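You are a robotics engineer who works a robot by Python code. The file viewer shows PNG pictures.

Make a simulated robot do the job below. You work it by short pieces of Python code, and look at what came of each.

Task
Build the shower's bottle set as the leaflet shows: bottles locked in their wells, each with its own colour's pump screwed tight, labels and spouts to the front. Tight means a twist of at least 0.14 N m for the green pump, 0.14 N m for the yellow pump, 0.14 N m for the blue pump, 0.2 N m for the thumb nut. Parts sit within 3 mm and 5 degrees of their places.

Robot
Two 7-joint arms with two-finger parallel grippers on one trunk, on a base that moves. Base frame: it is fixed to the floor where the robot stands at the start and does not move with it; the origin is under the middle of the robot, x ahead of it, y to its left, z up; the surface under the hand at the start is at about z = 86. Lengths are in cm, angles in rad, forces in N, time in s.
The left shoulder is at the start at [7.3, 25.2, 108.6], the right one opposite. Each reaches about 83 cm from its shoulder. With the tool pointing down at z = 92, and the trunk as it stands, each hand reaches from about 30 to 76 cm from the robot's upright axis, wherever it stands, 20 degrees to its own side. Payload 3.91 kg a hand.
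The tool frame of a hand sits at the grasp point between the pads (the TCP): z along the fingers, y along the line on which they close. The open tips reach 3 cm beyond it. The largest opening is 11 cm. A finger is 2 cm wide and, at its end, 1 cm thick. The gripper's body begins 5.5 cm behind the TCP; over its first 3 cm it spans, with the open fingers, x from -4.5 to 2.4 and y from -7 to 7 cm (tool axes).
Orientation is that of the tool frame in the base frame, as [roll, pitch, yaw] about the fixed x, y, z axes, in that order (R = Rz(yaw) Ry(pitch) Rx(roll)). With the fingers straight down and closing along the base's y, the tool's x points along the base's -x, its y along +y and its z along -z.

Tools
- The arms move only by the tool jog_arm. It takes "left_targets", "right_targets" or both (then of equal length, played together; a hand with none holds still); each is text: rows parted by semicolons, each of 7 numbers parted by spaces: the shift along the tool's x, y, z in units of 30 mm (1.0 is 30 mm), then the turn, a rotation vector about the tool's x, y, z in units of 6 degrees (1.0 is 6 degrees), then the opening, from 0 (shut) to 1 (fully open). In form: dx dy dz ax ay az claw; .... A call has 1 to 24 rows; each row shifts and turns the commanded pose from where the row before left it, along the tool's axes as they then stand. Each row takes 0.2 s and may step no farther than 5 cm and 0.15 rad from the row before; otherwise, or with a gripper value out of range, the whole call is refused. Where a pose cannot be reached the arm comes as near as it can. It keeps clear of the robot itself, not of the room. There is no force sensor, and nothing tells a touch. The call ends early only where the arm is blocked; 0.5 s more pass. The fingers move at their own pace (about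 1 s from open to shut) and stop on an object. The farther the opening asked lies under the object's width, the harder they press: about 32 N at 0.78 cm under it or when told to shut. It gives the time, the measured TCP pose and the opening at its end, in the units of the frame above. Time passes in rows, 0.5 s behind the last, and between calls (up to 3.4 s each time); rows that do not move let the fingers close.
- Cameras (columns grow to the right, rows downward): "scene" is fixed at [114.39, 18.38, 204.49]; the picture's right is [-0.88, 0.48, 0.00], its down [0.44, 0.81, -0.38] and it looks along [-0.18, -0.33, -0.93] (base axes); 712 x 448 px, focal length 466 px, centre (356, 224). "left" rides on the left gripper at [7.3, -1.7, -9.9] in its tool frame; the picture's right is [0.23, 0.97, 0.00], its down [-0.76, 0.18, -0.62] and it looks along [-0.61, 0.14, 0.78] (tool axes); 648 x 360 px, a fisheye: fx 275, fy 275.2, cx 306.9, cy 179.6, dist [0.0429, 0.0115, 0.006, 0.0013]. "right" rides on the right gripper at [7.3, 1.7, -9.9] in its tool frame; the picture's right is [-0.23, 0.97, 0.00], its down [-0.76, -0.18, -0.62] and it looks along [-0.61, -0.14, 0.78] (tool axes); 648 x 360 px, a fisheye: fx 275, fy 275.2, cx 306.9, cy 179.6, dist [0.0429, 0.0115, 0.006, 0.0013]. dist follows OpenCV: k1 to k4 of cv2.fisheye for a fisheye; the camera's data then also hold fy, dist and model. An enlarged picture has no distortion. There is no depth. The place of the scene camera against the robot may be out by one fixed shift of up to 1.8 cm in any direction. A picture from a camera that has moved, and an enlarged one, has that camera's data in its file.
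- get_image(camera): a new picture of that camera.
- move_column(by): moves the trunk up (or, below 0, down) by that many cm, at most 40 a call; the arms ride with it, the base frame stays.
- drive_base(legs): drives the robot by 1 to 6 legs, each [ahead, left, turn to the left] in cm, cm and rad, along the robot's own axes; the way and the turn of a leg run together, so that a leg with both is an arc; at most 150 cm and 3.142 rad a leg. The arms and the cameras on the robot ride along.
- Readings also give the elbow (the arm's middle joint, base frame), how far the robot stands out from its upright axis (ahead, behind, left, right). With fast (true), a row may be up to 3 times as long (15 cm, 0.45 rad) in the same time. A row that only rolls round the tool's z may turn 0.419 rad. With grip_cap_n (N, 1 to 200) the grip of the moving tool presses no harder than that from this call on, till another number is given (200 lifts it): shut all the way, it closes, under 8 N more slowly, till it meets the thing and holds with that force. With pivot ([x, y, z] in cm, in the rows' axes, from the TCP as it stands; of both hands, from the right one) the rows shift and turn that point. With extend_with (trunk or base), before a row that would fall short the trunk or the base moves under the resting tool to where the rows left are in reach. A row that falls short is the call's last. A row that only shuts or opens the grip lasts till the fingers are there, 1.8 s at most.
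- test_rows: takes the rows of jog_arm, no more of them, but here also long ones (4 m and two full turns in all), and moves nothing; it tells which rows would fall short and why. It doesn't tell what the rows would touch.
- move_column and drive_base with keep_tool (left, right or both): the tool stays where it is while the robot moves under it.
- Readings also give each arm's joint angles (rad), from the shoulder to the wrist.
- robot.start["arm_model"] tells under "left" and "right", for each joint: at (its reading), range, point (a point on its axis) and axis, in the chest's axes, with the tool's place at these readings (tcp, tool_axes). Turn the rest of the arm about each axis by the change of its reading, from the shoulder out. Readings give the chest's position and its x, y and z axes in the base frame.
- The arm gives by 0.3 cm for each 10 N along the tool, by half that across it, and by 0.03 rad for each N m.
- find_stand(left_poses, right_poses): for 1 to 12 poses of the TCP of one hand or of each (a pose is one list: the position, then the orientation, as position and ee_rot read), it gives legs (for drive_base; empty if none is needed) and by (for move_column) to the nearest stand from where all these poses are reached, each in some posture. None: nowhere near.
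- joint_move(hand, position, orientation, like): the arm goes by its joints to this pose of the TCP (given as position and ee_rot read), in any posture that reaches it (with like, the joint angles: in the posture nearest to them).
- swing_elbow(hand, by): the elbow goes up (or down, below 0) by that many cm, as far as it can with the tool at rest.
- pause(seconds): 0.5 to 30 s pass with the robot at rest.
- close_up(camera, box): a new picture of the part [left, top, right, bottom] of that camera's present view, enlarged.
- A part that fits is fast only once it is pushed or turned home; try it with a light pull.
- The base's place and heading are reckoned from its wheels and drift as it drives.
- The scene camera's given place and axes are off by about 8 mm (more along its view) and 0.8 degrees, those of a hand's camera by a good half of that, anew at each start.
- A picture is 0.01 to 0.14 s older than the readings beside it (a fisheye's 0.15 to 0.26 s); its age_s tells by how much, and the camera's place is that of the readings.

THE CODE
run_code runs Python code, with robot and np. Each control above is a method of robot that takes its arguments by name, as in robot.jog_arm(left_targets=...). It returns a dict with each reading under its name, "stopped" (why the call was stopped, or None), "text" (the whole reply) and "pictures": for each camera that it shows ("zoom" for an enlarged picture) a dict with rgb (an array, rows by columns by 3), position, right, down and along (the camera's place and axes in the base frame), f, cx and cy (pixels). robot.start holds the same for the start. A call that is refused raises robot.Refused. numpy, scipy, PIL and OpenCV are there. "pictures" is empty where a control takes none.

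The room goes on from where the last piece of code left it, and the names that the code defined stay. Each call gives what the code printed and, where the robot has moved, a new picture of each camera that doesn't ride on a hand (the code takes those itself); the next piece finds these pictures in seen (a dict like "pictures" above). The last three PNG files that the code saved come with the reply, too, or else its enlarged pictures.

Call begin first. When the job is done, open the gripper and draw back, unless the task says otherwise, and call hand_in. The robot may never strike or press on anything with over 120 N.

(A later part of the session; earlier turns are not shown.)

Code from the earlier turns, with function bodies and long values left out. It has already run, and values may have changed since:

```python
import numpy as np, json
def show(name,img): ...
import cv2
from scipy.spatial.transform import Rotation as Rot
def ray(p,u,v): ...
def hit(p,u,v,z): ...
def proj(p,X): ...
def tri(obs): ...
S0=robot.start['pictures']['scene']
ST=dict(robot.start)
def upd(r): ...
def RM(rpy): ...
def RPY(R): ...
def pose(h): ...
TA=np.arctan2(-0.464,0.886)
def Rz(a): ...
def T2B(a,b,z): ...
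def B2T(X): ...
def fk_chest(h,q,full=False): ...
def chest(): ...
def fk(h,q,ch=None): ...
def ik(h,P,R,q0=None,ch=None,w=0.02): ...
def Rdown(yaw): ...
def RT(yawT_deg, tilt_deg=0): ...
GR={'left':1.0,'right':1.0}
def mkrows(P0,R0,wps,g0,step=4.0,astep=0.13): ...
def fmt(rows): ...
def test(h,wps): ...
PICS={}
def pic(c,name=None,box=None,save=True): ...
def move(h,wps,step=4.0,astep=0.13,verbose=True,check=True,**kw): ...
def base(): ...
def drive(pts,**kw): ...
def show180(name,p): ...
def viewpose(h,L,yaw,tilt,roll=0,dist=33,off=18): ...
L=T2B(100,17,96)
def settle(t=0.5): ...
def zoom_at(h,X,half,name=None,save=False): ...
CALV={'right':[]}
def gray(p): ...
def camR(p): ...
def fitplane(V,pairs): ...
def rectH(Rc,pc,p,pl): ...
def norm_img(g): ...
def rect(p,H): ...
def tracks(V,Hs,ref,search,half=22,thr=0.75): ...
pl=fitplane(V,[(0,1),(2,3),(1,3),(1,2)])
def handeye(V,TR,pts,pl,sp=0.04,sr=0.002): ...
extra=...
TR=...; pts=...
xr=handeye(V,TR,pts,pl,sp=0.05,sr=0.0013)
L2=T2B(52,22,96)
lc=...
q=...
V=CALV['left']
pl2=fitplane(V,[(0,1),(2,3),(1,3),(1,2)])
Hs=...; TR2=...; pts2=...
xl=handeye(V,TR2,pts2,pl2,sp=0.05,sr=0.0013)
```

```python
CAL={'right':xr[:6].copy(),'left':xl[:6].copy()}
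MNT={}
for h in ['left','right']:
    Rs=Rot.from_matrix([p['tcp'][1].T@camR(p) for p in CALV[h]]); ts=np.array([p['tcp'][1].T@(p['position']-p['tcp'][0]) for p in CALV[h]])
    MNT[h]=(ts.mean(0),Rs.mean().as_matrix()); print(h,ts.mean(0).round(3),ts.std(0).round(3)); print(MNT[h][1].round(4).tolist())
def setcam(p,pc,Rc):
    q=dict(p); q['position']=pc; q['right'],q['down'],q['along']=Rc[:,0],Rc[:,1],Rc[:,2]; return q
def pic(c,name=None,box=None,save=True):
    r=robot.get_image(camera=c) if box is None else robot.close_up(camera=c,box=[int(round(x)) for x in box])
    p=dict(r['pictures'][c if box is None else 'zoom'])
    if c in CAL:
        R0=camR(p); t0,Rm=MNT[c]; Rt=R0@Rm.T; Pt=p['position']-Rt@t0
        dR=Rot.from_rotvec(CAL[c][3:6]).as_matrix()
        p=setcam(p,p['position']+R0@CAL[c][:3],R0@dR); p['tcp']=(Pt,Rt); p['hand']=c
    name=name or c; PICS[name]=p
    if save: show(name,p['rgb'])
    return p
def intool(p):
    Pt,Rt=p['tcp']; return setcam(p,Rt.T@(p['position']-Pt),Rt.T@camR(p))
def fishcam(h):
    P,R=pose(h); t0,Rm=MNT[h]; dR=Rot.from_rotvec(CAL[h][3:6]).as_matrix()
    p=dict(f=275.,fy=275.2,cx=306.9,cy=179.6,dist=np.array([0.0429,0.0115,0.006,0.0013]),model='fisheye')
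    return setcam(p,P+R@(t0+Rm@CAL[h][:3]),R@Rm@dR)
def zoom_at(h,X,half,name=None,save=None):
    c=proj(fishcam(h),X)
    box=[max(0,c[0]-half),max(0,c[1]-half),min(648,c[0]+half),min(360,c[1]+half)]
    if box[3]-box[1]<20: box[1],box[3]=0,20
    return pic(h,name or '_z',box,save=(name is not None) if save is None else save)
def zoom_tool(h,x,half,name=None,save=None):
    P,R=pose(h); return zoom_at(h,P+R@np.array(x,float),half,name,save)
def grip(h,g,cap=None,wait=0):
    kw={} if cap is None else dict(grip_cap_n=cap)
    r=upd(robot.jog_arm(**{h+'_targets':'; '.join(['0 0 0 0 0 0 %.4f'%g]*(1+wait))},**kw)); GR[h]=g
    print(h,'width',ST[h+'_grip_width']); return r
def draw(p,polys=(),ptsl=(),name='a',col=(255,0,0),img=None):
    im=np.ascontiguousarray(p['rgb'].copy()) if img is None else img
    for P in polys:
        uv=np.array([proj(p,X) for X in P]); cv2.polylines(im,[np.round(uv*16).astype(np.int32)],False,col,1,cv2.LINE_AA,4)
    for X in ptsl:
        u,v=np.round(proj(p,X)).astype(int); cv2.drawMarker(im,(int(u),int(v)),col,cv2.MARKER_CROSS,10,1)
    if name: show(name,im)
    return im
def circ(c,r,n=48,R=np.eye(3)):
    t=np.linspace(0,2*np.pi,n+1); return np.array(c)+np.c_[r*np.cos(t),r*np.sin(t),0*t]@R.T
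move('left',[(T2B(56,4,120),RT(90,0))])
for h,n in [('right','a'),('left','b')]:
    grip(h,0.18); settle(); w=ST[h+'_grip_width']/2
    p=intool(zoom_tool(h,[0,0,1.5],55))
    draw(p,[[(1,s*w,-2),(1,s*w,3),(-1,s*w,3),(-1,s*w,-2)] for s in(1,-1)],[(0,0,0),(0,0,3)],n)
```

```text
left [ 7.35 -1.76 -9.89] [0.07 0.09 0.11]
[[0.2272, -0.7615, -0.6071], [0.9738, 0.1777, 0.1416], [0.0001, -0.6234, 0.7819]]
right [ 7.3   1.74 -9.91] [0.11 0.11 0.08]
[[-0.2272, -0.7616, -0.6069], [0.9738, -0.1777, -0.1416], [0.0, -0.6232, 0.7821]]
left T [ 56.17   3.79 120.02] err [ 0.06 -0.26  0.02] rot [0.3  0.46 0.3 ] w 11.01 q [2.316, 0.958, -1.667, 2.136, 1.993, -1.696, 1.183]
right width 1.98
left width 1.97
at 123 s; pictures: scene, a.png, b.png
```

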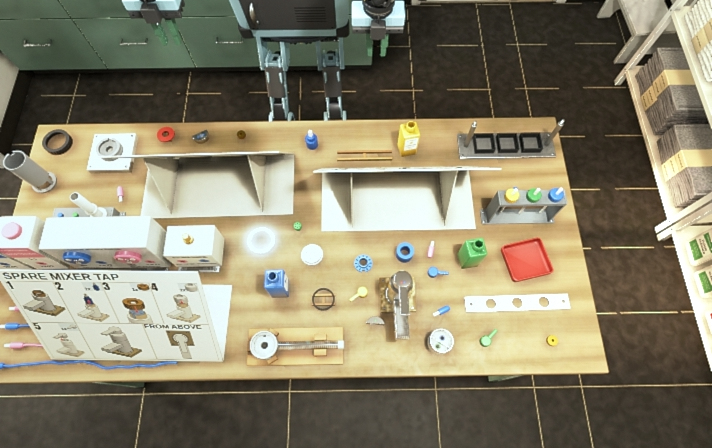

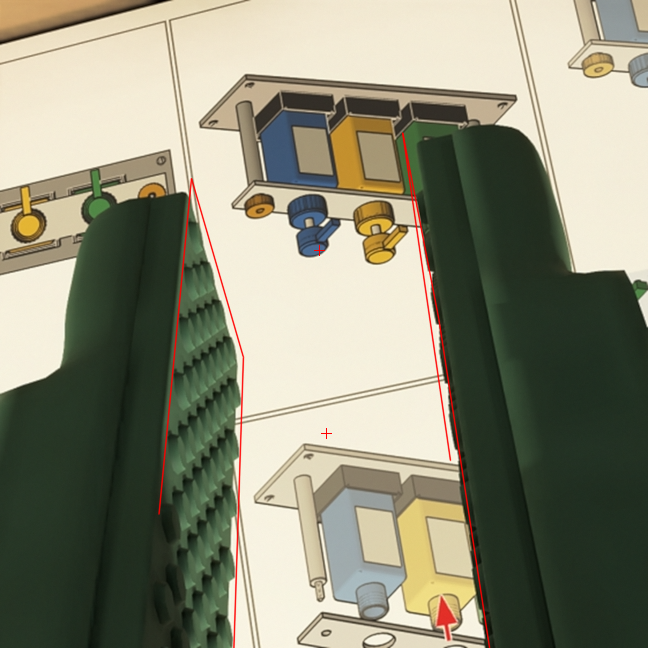

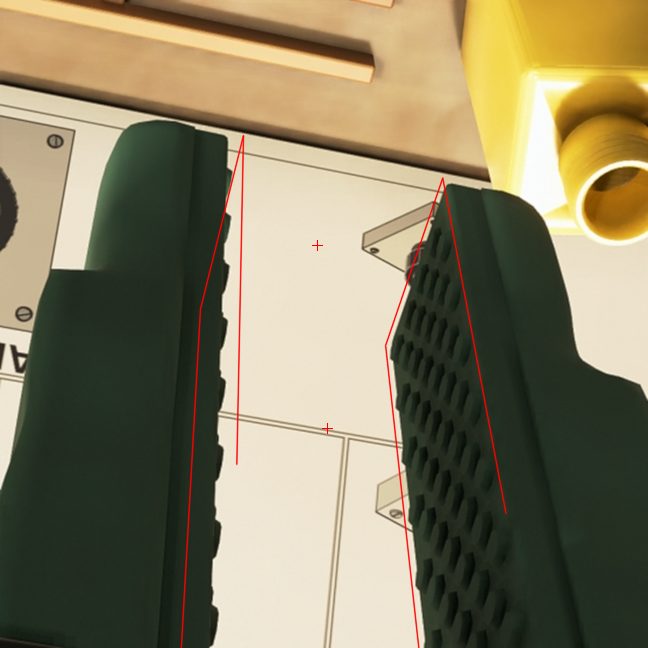

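```python
N2=T2B(94.6,4.5,87)
GR['right']=0.55
OB=[]
for (da,db,z,yaw,n) in [(0,1,100,90,'a'),(0,2,99,20,'b'),(0,1,99,140,'c')]:
    move('right',[(T2B(94.6+da,4.5+db,z),RT(yaw,0))]); settle()
    OB.append(zoom_at('right',N2,50,n))
```

```text
right T [94.75  5.57 99.98] err [ 0.17 -0.   -0.02] rot [-0.22 -0.05 -0.16] w 6.0 q [1.939, 0.681, -1.904, 2.135, -1.6, 1.311, -1.693]
right T [94.7   6.48 98.98] err [ 0.08 -0.06 -0.02] rot [ 0.04  0.05 -0.24] w 6.0 q [1.897, 0.677, -1.876, 2.098, -1.627, 1.321, -0.49]
right T [94.44  5.54 99.02] err [-0.12  0.12  0.02] rot [0.04 0.05 0.15] w 6.0 q [1.948, 0.67, -1.923, 2.136, -1.616, 1.286, -2.557]
at 133 s; pictures: scene, a.png, b.png, c.png
```

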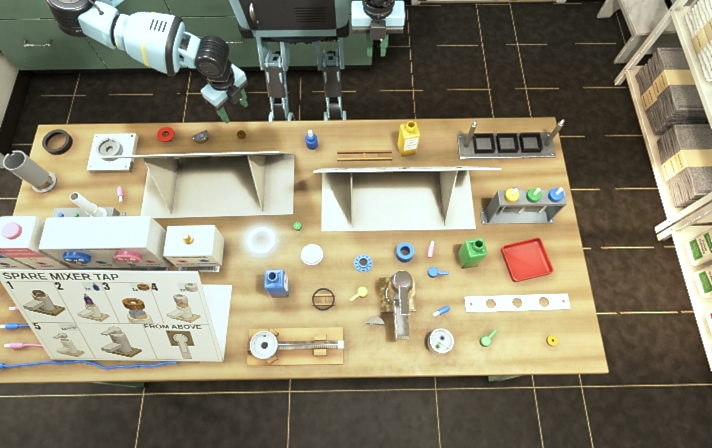

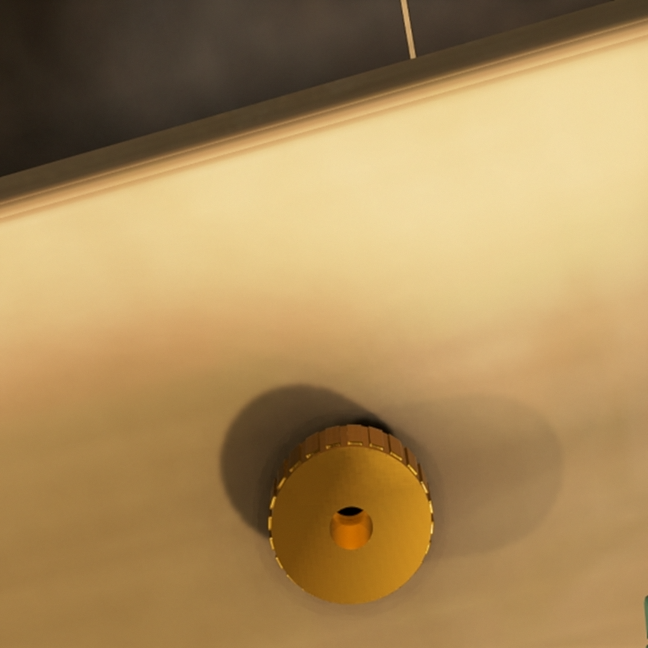

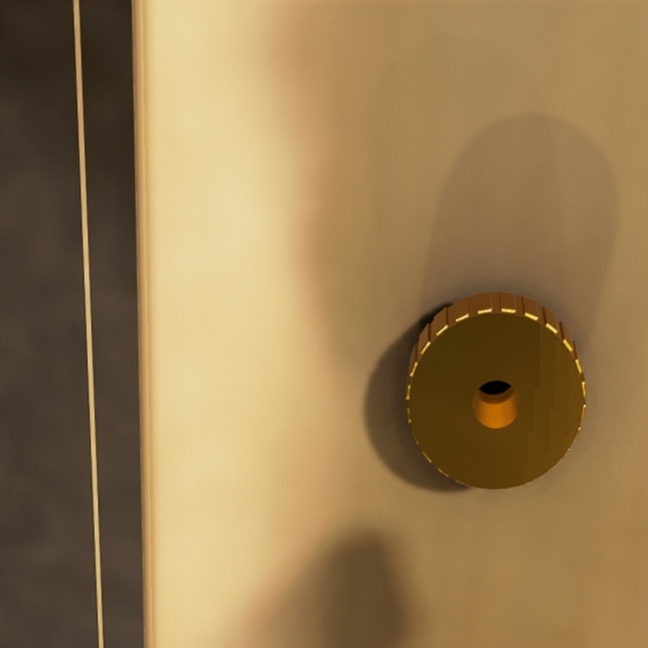

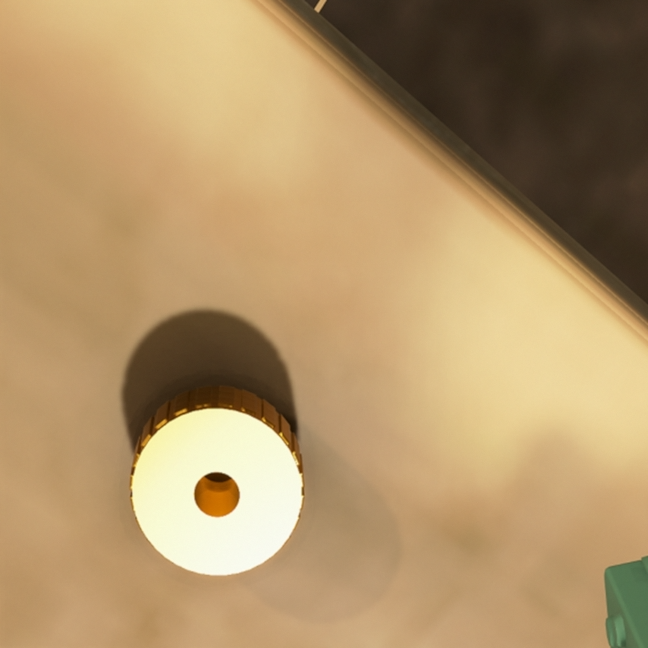

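```python
X,e=tri([(OB[0],351,528),(OB[1],495,404),(OB[2],217,494)]); print(B2T(X),e)
N2=X
p=OB[2]
print('dia',np.linalg.norm(hit(p,131,490,X[2])-hit(p,303,490,X[2])),'hole',np.linalg.norm(hit(p,194.5,494,X[2])-hit(p,239.5,494,X[2])))
ims=[]
for p in OB:
    im=draw(p,[circ(X,1.2),circ(X,0.31),circ([X[0],X[1],86],1.2)],[],None); u,v=proj(p,X).astype(int)
    ims.append(cv2.resize(cv2.copyMakeBorder(im,150,150,150,150,0)[v:v+300,u:u+300],(450,450)))
show('a',np.hstack(ims))
```

```text
[94.71  6.99 87.54] [0.05, 0.02, 0.03]
dia 2.52748966188708 hole 0.6623934074672742
at 133 s; pictures: a.png
```

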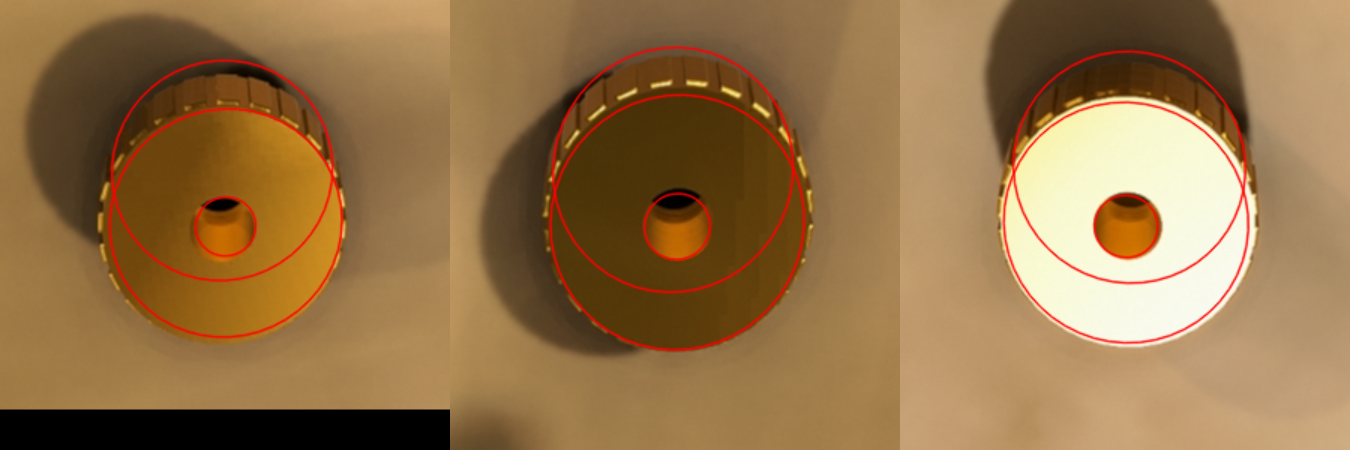

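```python
for p,(u,v),(u2,v2) in zip(OB,[(350,424),(495,292),(217,385)],[(350,443),(495,309),(217,403)]):
    r=np.linalg.norm((hit(p,u2,v2,X[2])-X)[:2])
    zs=np.arange(85.5,87,0.01); d=[abs(np.linalg.norm((hit(p,u,v,z)-X)[:2])-r) for z in zs]; print(r,zs[np.argmin(d)])
def ortho(p,c,half,sc=40,z=None,yaw=None):
    # top view in table axes: columns +a, rows -b
    yaw=TA if yaw is None else yaw
    ex=Rz(yaw)[:,0]; ey=-Rz(yaw)[:,1]; c=np.array(c,float).copy()
    if z is not None: c[2]=z
    hx,hy=(half,half) if np.isscalar(half) else half
    K=np.array([[p['f'],0,p['cx']],[0,p['f'],p['cy']],[0,0,1]])
    H=K@camR(p).T@np.c_[ex/sc,ey/sc,c-ex*hx-ey*hy-p['position']]
    return cv2.warpPerspective(p['rgb'],H,(int(2*hx*sc),int(2*hy*sc)),flags=cv2.INTER_CUBIC|cv2.WARP_INVERSE_MAP)
def bp(im,s1=2,s2=10):
    g=np.log(cv2.cvtColor(im,cv2.COLOR_RGB2GRAY).astype(np.float32)+10); return cv2.GaussianBlur(g,(0,0),s1)-cv2.GaussianBlur(g,(0,0),s2)
c=T2B(94.7,4.0,86)
for i,j in [(0,1),(0,2),(1,2)]:
    sc=[]
    zs=np.arange(85.5,87.2,0.1)
    for z in zs:
        A=bp(ortho(OB[i],c,1.3,z=z));B=bp(ortho(OB[j],c,1.3,z=z)); sc.append(np.corrcoef(A.ravel(),B.ravel())[0,1])
    print(zs[np.argmax(sc)],np.max(sc))
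show('a',np.hstack([ortho(p,X,4,50,z=86.35) for p in OB]))
```

```text
1.2623506045720072 86.65000000000059
1.315320369988398 86.73000000000063
1.3215082209284672 86.74000000000063
86.09999999999997 0.9501782605496663
86.39999999999995 0.9665599872909847
85.89999999999998 0.9566577216713059
at 133 s; pictures: a.png
```

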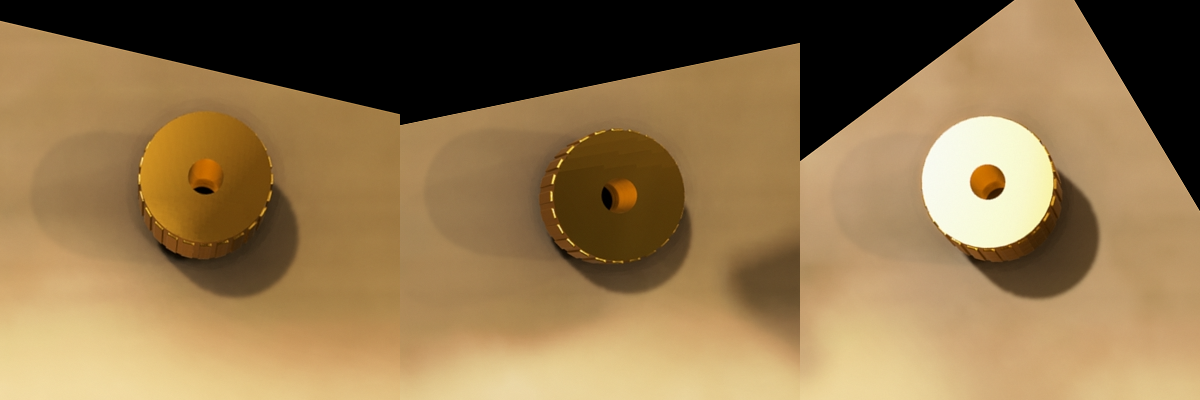

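```python
GR['right']=0.7
move('right',[(T2B(94.7,6,99),RT(0,0))],verbose=False)
move('right',[(T2B(86,5.5,93.5),RT(0,20))]); settle()
OB.append(zoom_at('right',N2,30,'a'))
move('right',[(T2B(90,3,99),RT(50,0)),(T2B(96,1.5,93.5),RT(100,10))]); settle()
OB.append(zoom_at('right',N2,30,'b'))
```

```text
right T [85.96  5.46 93.39] err [-0.06 -0.01 -0.11] rot [-0.55 -0.29  0.03] w 7.7 q [1.808, 0.173, -1.965, 1.794, -1.618, 1.539, 0.063]
right T [95.93  1.37 93.57] err [-0.12 -0.08  0.07] rot [0.09 0.19 0.19] w 7.7 q [1.897, 0.71, -2.121, 2.347, -2.061, 1.168, -1.562]
at 142 s; pictures: scene, a.png, b.png
```

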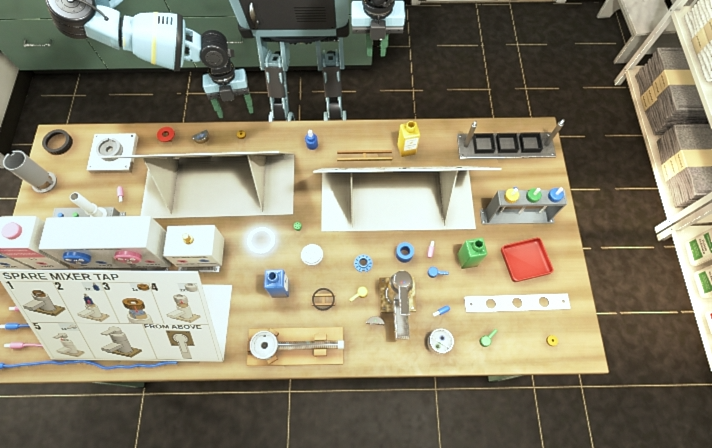

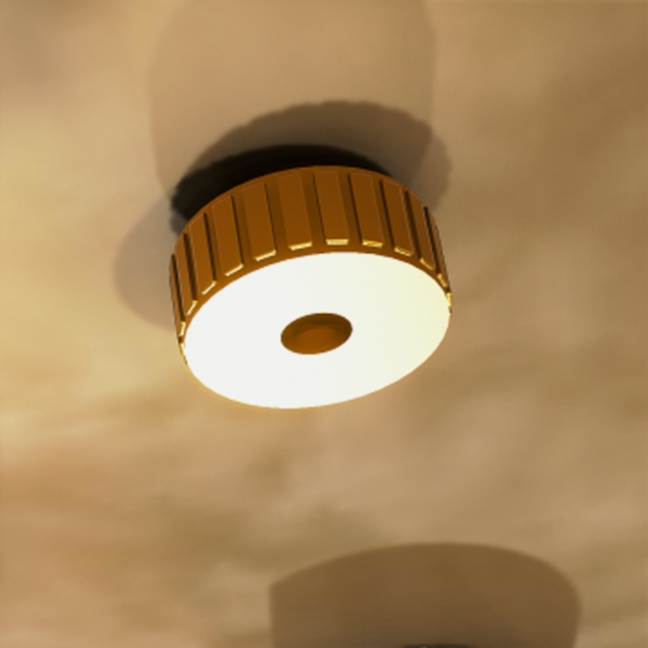

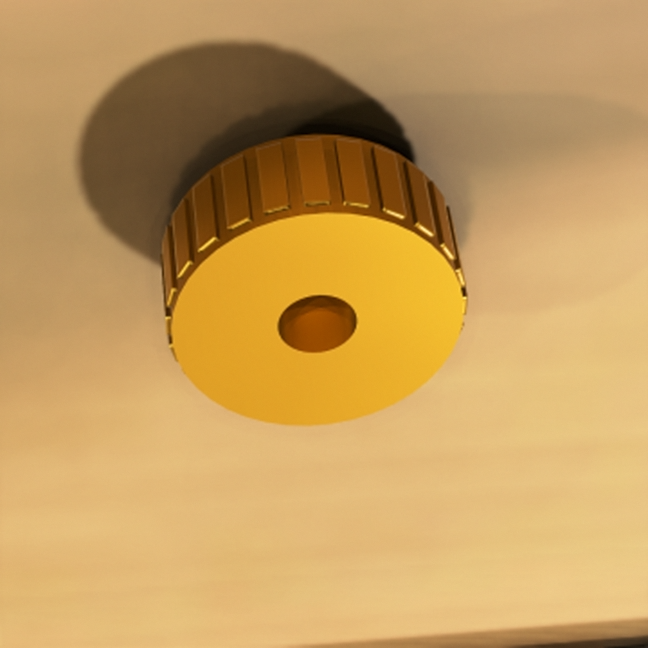

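```python
X,e=tri([(OB[0],351,528),(OB[1],495,404),(OB[2],217,494),(OB[3],316.5,333.5),(OB[4],317,323.5)]); print(B2T(X),e)
N2=X
for p,(u,v),(u2,v2) in zip(OB[3:],[(320,166),(318,134)],[(320,252),(318,213)]):
    # disc height from near edge: top edge point at known z, bottom edge straight below
    zs=np.arange(85.5,87.3,0.01); r=np.linalg.norm((hit(p,u2,v2,X[2])-X)[:2])
    d=[abs(np.linalg.norm((hit(p,u,v,z)-X)[:2])-r) for z in zs]; print(r,zs[np.argmin(d)])
show('a',np.vstack([np.hstack([ortho(p,X,3,45,z=z) for p in OB]) for z in (86.0,86.3)]))
```

```text
[94.76  6.98 87.54] [0.04, 0.07, 0.07, 0.07, 0.17]
1.2987296474669707 86.56000000000054
1.208204185163337 86.56000000000054
at 142 s; pictures: a.png
```

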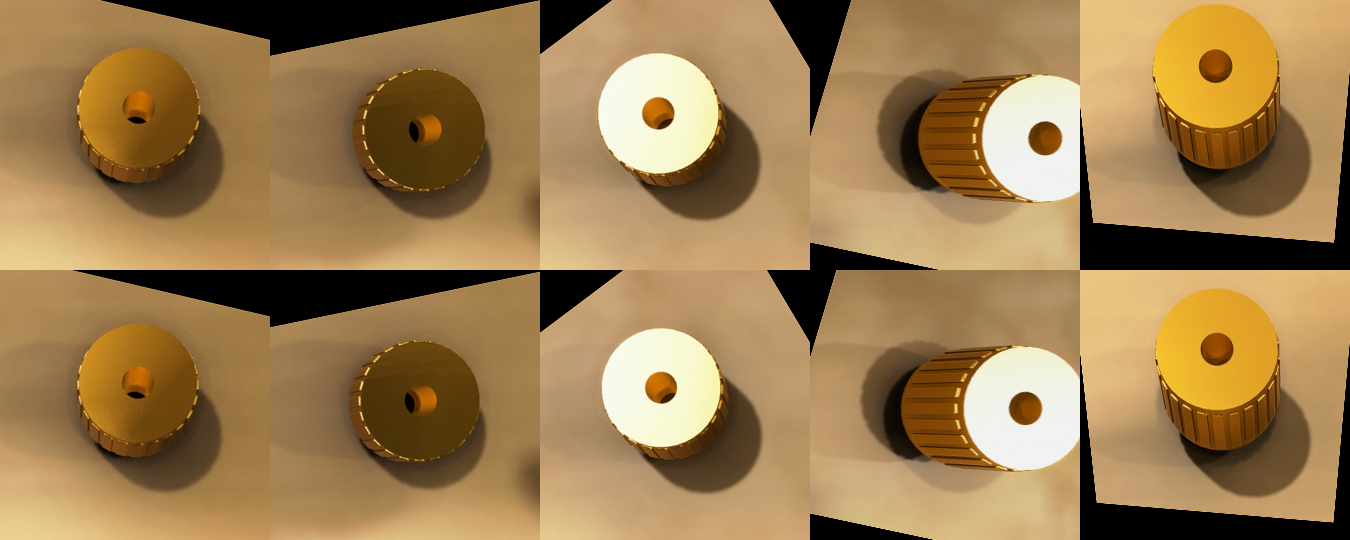

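```python
TZ=86.1
move('right',[(N2+[0,0,7.5],RT(90,0),0.42)]); settle()
p=zoom_at('right',N2,35)
draw(p,[circ(N2,1.25),circ(N2,0.33)],name='a')
```

```text
right T [94.65  7.12 95.  ] err [-0.03  0.18 -0.04] rot [-0.15 -0.16 -0.1 ] w 4.58 q [1.915, 0.627, -2.021, 2.046, -1.662, 1.19, -1.717]
at 143 s; pictures: scene, a.png
```

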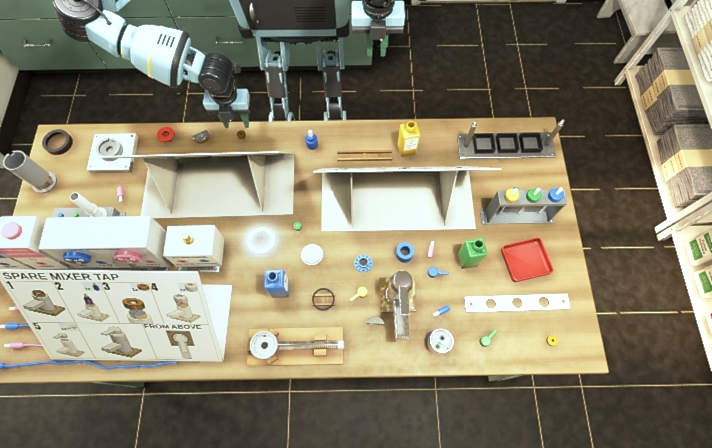

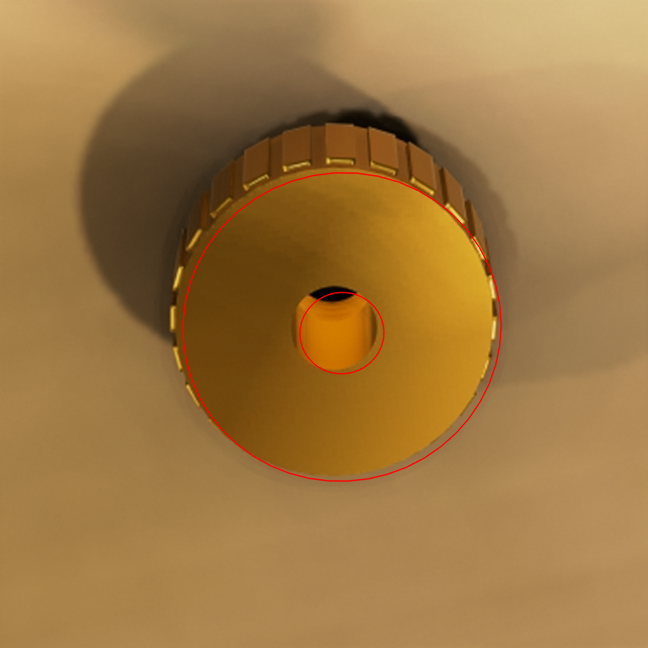

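```python
move('right',[(np.r_[N2[:2],89.45],RT(90,0))],step=1.5)
grip('right',0.0,cap=20); settle()
p=zoom_tool('right',[0,0,2],35,'a')
move('right',[(np.r_[N2[:2],100],RT(90,0))],step=2); settle()
p=intool(zoom_tool('right',[0,0,2],35)); draw(p,[circ([0,0,1.91],1.25),circ([0,0,1.91],0.33)],name='b')
YB=T2B(45.7,13,92)
move('left',[(T2B(47,6,112),RT(90,0),1.0)]); settle()
p=zoom_at('left',YB,80,'c')
```

```text
right T [94.75  6.9  89.6 ] err [-0.04 -0.07  0.15] rot [ 0.06 -0.13  0.07] w 4.58 q [1.827, 0.593, -2.086, 1.993, -1.773, 1.11, -1.689]
right width 0.01
right T [ 94.78   7.04 100.03] err [0.05 0.04 0.03] rot [ 0.06 -0.13  0.07] w 0.01 q [2.011, 0.656, -1.972, 2.089, -1.555, 1.257, -1.738]
left T [ 47.08   5.91 111.96] err [ 0.03 -0.12 -0.04] rot [-0.15 -0.16  0.07] w 11.0 q [2.166, 1.201, -1.773, 2.117, 1.763, -1.623, 0.902]
at 151 s; pictures: scene, a.png, b.png, c.png
```

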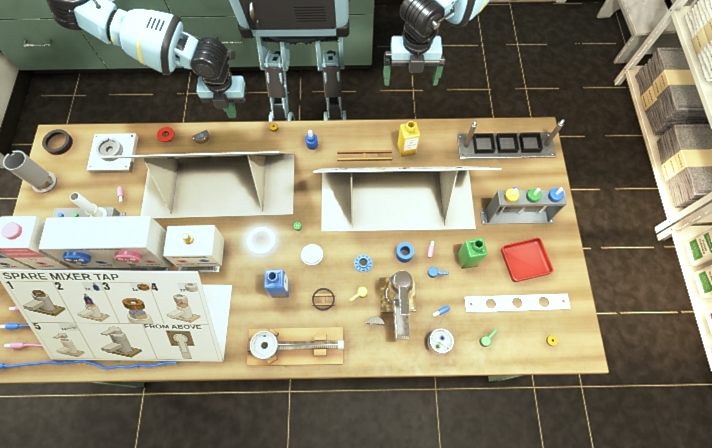

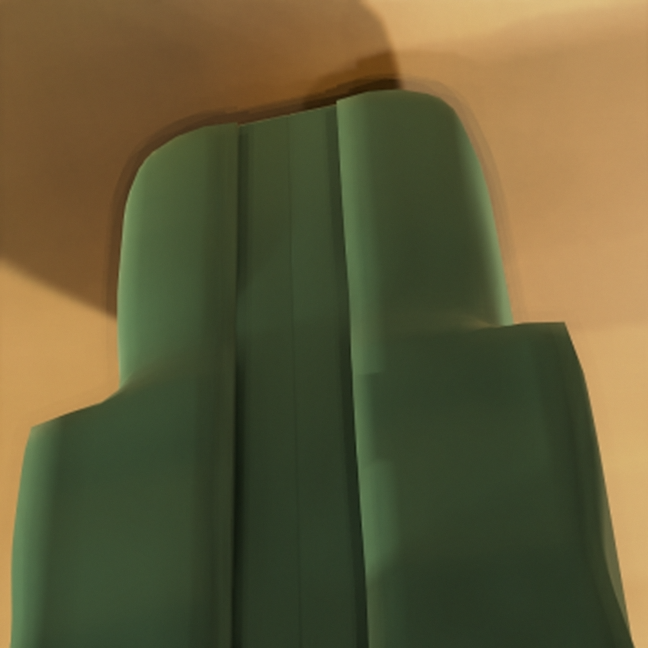

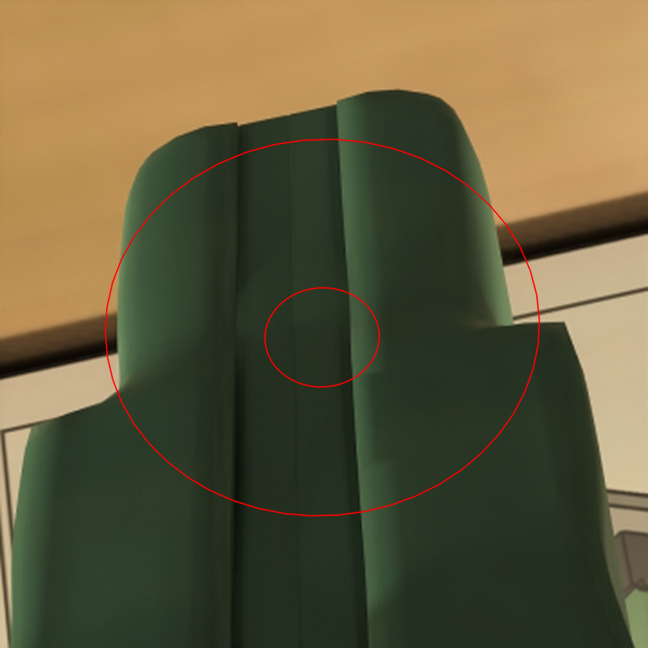

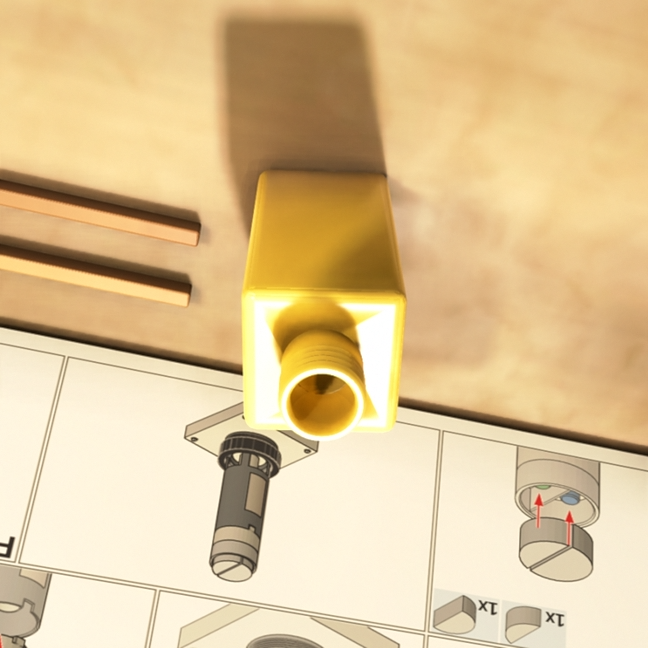

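```python
S1=seen['scene']
n=B2T(hit(S1,273.5,127,87.3)); n0=B2T(hit(S0,241.5,134,87.3)); print(n,n0)
g=B2T(N2)+(n-n0); print(g); G=T2B(*g)
move('right',[(T2B(g[0]+1,g[1]+2,99),RT(90,0),0.6)]); settle()
OB=[zoom_at('right',G,40,'a')]
p=pic('scene','b',[150,110,330,170])
```

```text
[84.75  3.09 87.3 ] [94.07  5.37 87.3 ]
[85.45  4.7  87.54]
right T [86.49  6.66 98.98] err [ 0.02 -0.06 -0.02] rot [-0.04  0.05 -0.04] w 6.61 q [1.957, 0.403, -1.932, 1.97, -1.545, 1.239, -1.597]
at 152 s; pictures: scene, a.png, b.png
```

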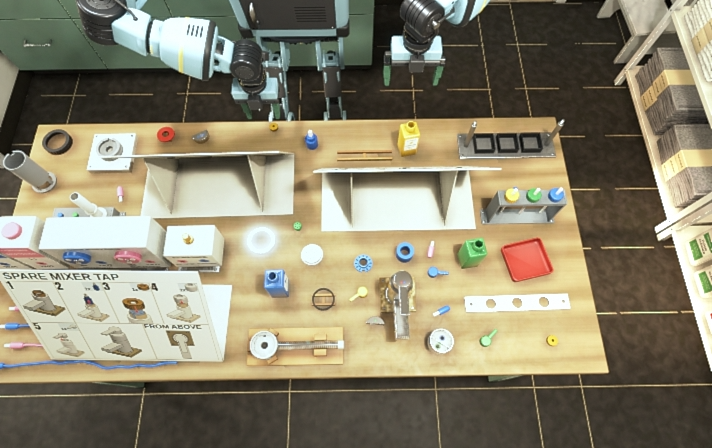

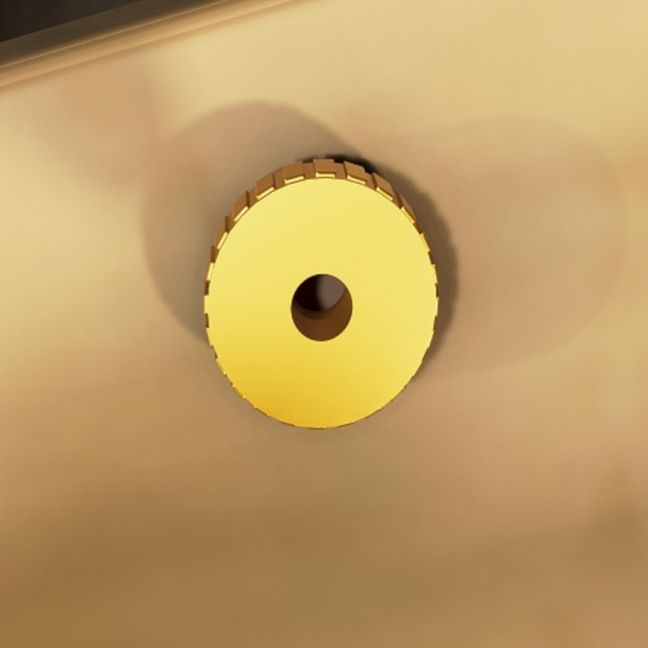

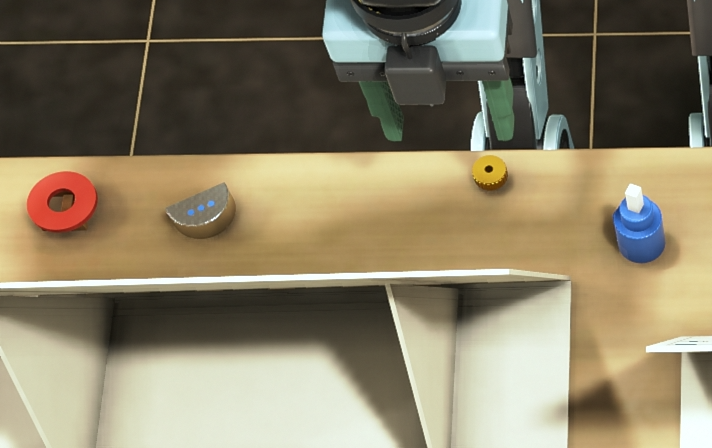

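```python
def rel(h,d=(0,0,0),rv=(0,0,0),g=None,step=1.0,astep=0.13,verbose=False,**kw):
    P,R=pose(h); g=GR[h] if g is None else g
    R1=Rot.from_rotvec(rv).as_matrix()@R
    rows=mkrows(P,R,[(P+np.array(d,float),R1,g)],GR[h],step,astep)
    for i in range(0,len(rows),24):
        r=upd(robot.jog_arm(**{h+'_targets':fmt(rows[i:i+24])},**kw)); GR[h]=g
        if r['stopped'] or 'short' in r['text']:
            print('STOPPED',r['stopped']); print(r['text']); raise RuntimeError('stopped')
    if verbose: print(h,'T',B2T(pose(h)[0]),'w',ST[h+'_grip_width'])
    return r
move('right',[(T2B(g[0]+6,g[1]+1,99),RT(130,0)),(T2B(g[0]+8.5,g[1]+0,94),RT(165,22))]); settle()
OB.append(zoom_at('right',G,30,'a'))
move('right',[(T2B(94.7,7,95),RT(90,0),0.1)])
move('right',[(T2B(94.7,7,90.0),RT(90,0),0.1)],step=1.5); settle()
log=[]
for i in range(11):
    P,R=pose('right'); f=fk('right',ST['right_joint angles'])[0]
    log.append(zoom_tool('right',[2.5,0,3.5],45))
    print(i,'cmd',round(90-0.12*i,2),'read',P[2],'fk',round(f[2],2))
    if i>=3 and (P[2]-(90-0.12*i))>0.33: break
    rel('right',(0,0,-0.12)); settle()
rel('right',(0,0,3),verbose=True)
show('b',np.hstack([log[0]['rgb'],log[-1]['rgb']]))
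```

```text
right T [94.11  4.46 94.  ] err [ 0.04 -0.29  0.  ] rot [-0.1  -0.06 -0.09] w 6.61 q [1.847, 0.848, -2.063, 2.213, -1.878, 0.813, -3.005]
right T [94.52  7.11 95.06] err [-0.11  0.18  0.06] rot [-0.03  0.06 -0.22] w 1.12 q [1.845, 0.648, -1.93, 2.046, -1.693, 1.258, -1.719]
right T [94.83  7.07 89.91] err [ 0.15  0.   -0.09] rot [0.02 0.03 0.18] w 1.12 q [1.761, 0.623, -1.997, 1.986, -1.792, 1.178, -1.724]
0 cmd 90.0 read 89.92 fk 89.86
1 cmd 89.88 read 89.79 fk 89.77
2 cmd 89.76 read 89.59 fk 89.66
3 cmd 89.64 read 89.53 fk 89.56
4 cmd 89.52 read 89.42 fk 89.44
5 cmd 89.4 read 89.29 fk 89.3
6 cmd 89.28 read 89.13 fk 89.22
7 cmd 89.16 read 89.16 fk 89.08
8 cmd 89.04 read 89.0 fk 88.97
9 cmd 88.92 read 88.99 fk 88.98
10 cmd 88.8 read 88.99 fk 89.05
right T [94.69  7.17 91.61] w 1.12
at 172 s; pictures: scene, a.png, b.png
```

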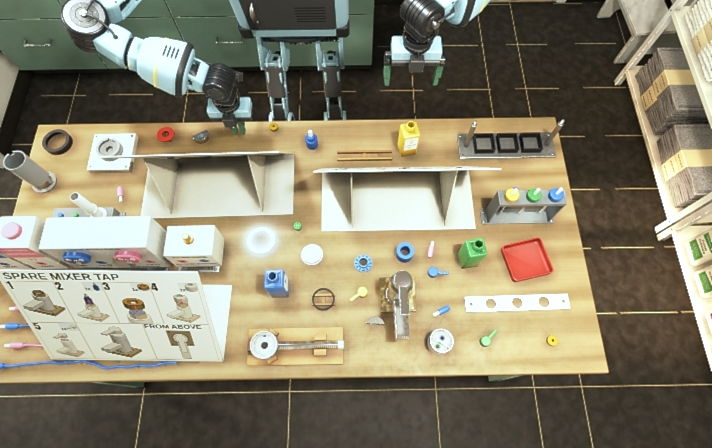

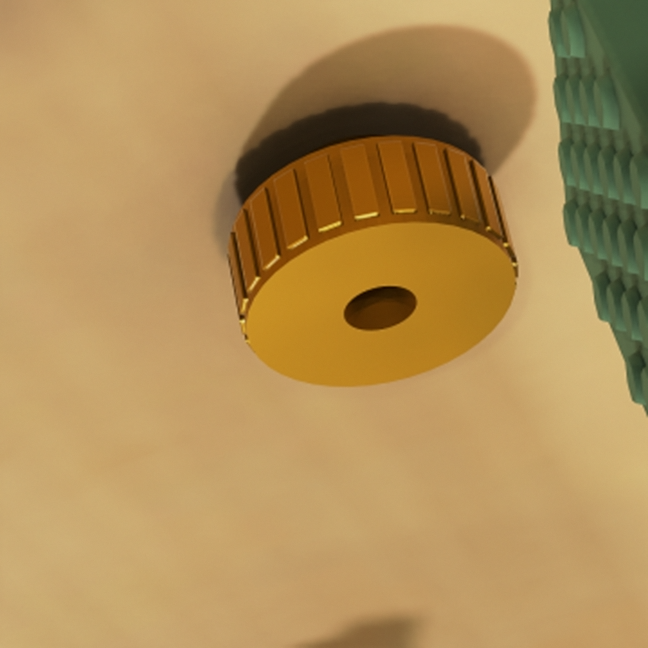

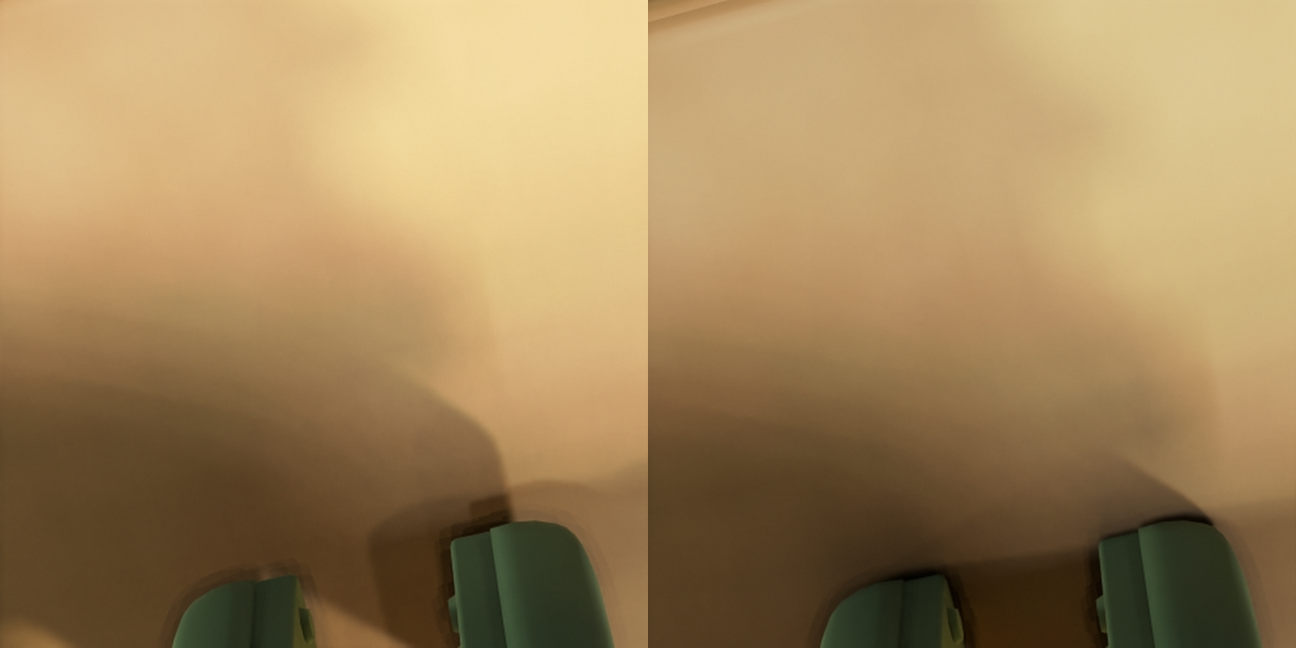

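```python
TZ=86.0
X,e=tri([(OB[0],321.5,307.5),(OB[1],380.5,308)]); print(B2T(X),e)
N2=X.copy(); N2[2]=87.5
move('right',[(T2B(92,7,95),RT(60,0),0.35),(N2+[0,0,5],RT(0,0),0.35)]); settle()
p=zoom_at('right',N2,35); OB.append(p)
draw(p,[circ(N2,1.25),circ(N2,0.33)],name='a')
```

```text
[85.31  4.45 87.51] [0.1, 0.1]
right T [85.41  4.29 92.59] err [ 0.01 -0.18  0.09] rot [ 0.05  0.17 -0.18] w 3.8 q [1.691, 0.396, -1.836, 1.976, -1.789, 1.33, 0.056]
at 175 s; pictures: scene, a.png
```

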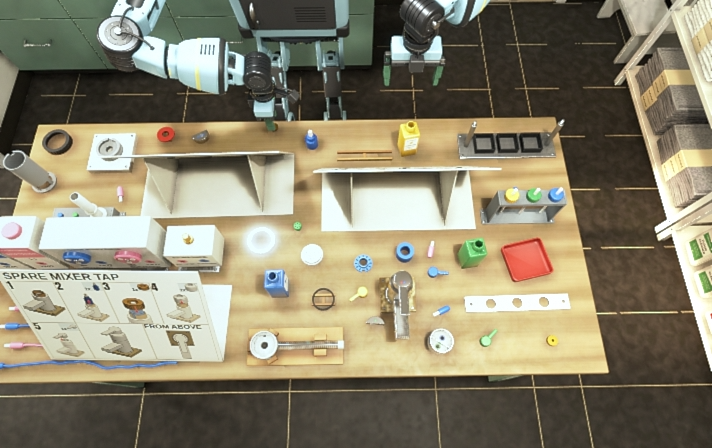

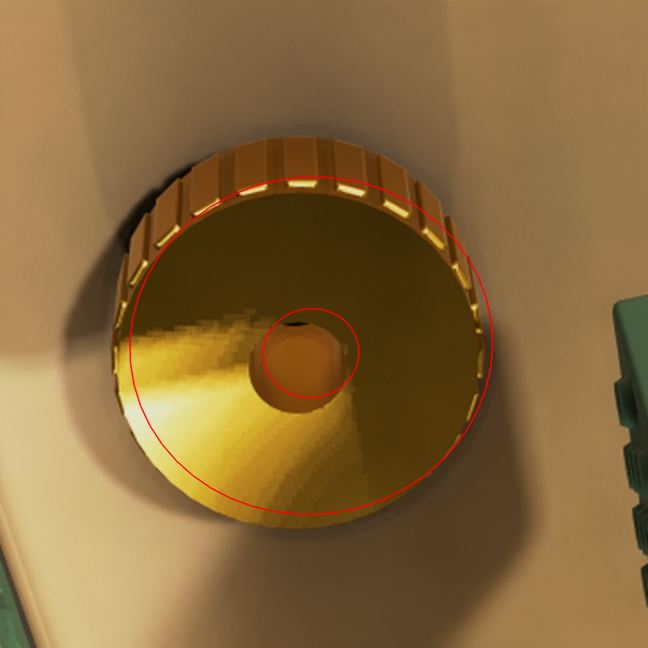

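```python
LOG=[]
def upd(r):
    for k,v in r.items():
        if k not in('pictures',): ST[k]=v
    LOG.append({k:ST[k] for k in ['time','left_position','left_ee_rot','left_joint angles','right_position','right_ee_rot','right_joint angles','chest position','chest axes','robot x, y, heading']})
    return r
Xn=hit(p,297,368,87.5); Pt=p['tcp'][0]; print(Xn-Pt, Pt, fk('right',ST['right_joint angles'])[0])
rel('right',np.r_[(Xn-Pt)[:2],0]); rel('right',(0,0,89.17-92.55),verbose=True); settle()
print(fk('right',ST['right_joint angles'])[0])
p1=intool(zoom_tool('right',[0,0,2],42)); draw(p1,[circ([0,0,1.67],1.25),circ([0,0,1.67],0.33)],name='a')
grip('right',2.75/11); settle()
p1=intool(zoom_tool('right',[0,0,2],42)); draw(p1,[circ([0,0,1.67],1.25),circ([0,0,1.67],0.33)],name='b')
```

```text
[ 0.06 -0.09 -5.09] [ 99.23 -61.71  92.59] [ 99.12 -61.86  92.51]
right T [85.35  4.49 89.21] w 3.8
[ 99.32 -61.75  89.15]
right width 2.72
at 179 s; pictures: scene, a.png, b.png
```

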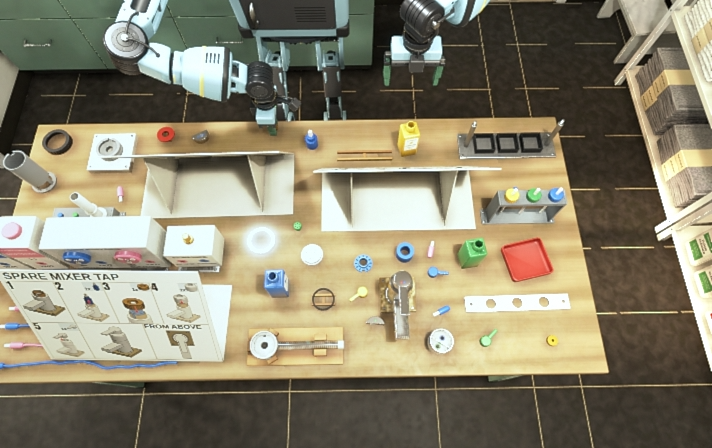

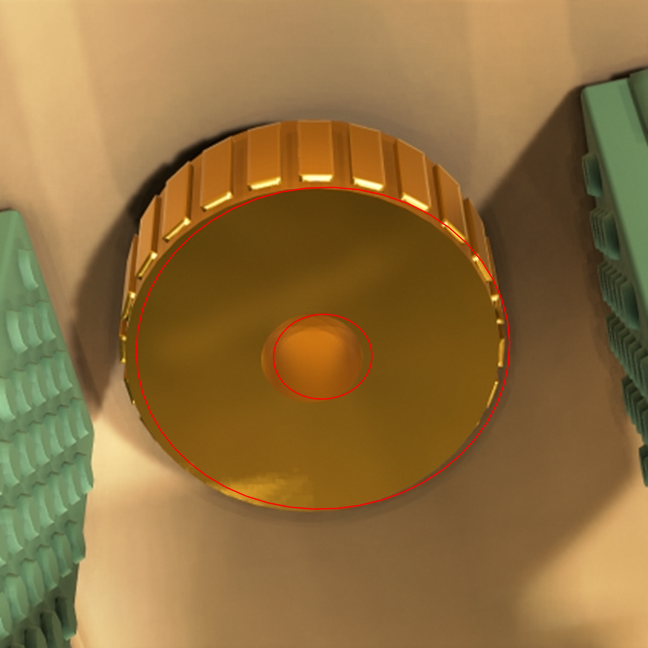

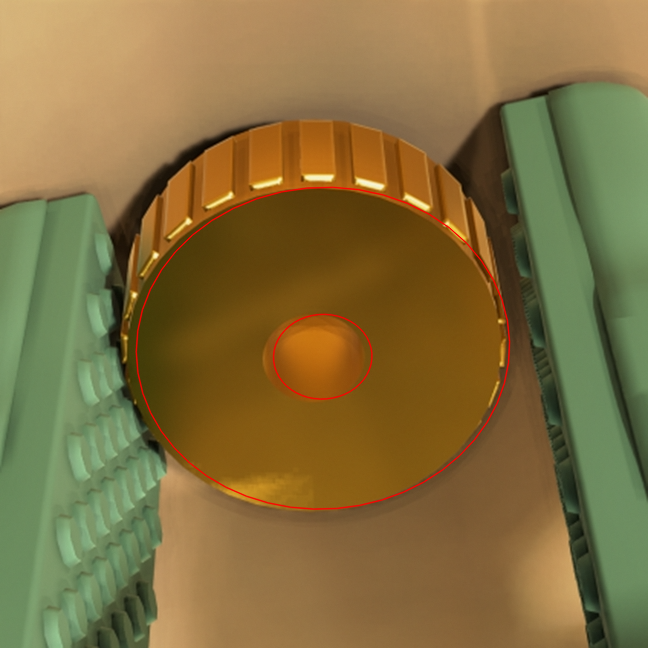

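```python
grip('right',2.35/11,cap=5); settle()
p1=intool(zoom_tool('right',[0,0,2],42)); draw(p1,[circ([0,0,1.67],1.25),circ([0,0,1.67],0.33)],name='a')
print(ST['right_grip_width'])
```

```text
right width 2.45
2.45
at 180 s; pictures: scene, a.png
```

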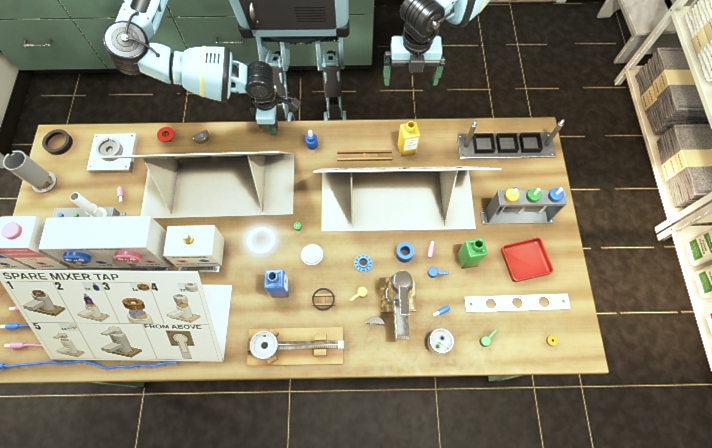

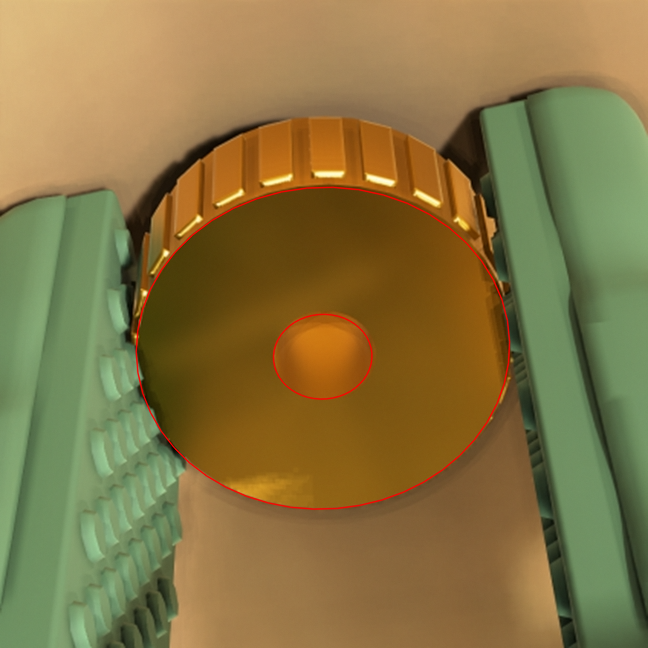

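```python
grip('right',1.95/11,cap=8); settle()
p1=intool(zoom_tool('right',[0,0,2],42)); a=draw(p1,[circ([0,0,1.67],1.25),circ([0,0,1.67],0.33)],name=None)
if ST['right_grip_width']>2.3:
    rel('right',(0,0,3),verbose=True); settle()
p1=intool(zoom_tool('right',[0,0,2],42)); b=draw(p1,[circ([0,0,1.67],1.25),circ([0,0,1.67],0.33)],name=None)
show('a',np.hstack([a,b]))
```

```text
right width 2.43
right T [85.56  4.43 92.15] w 2.43
at 182 s; pictures: scene, a.png
```

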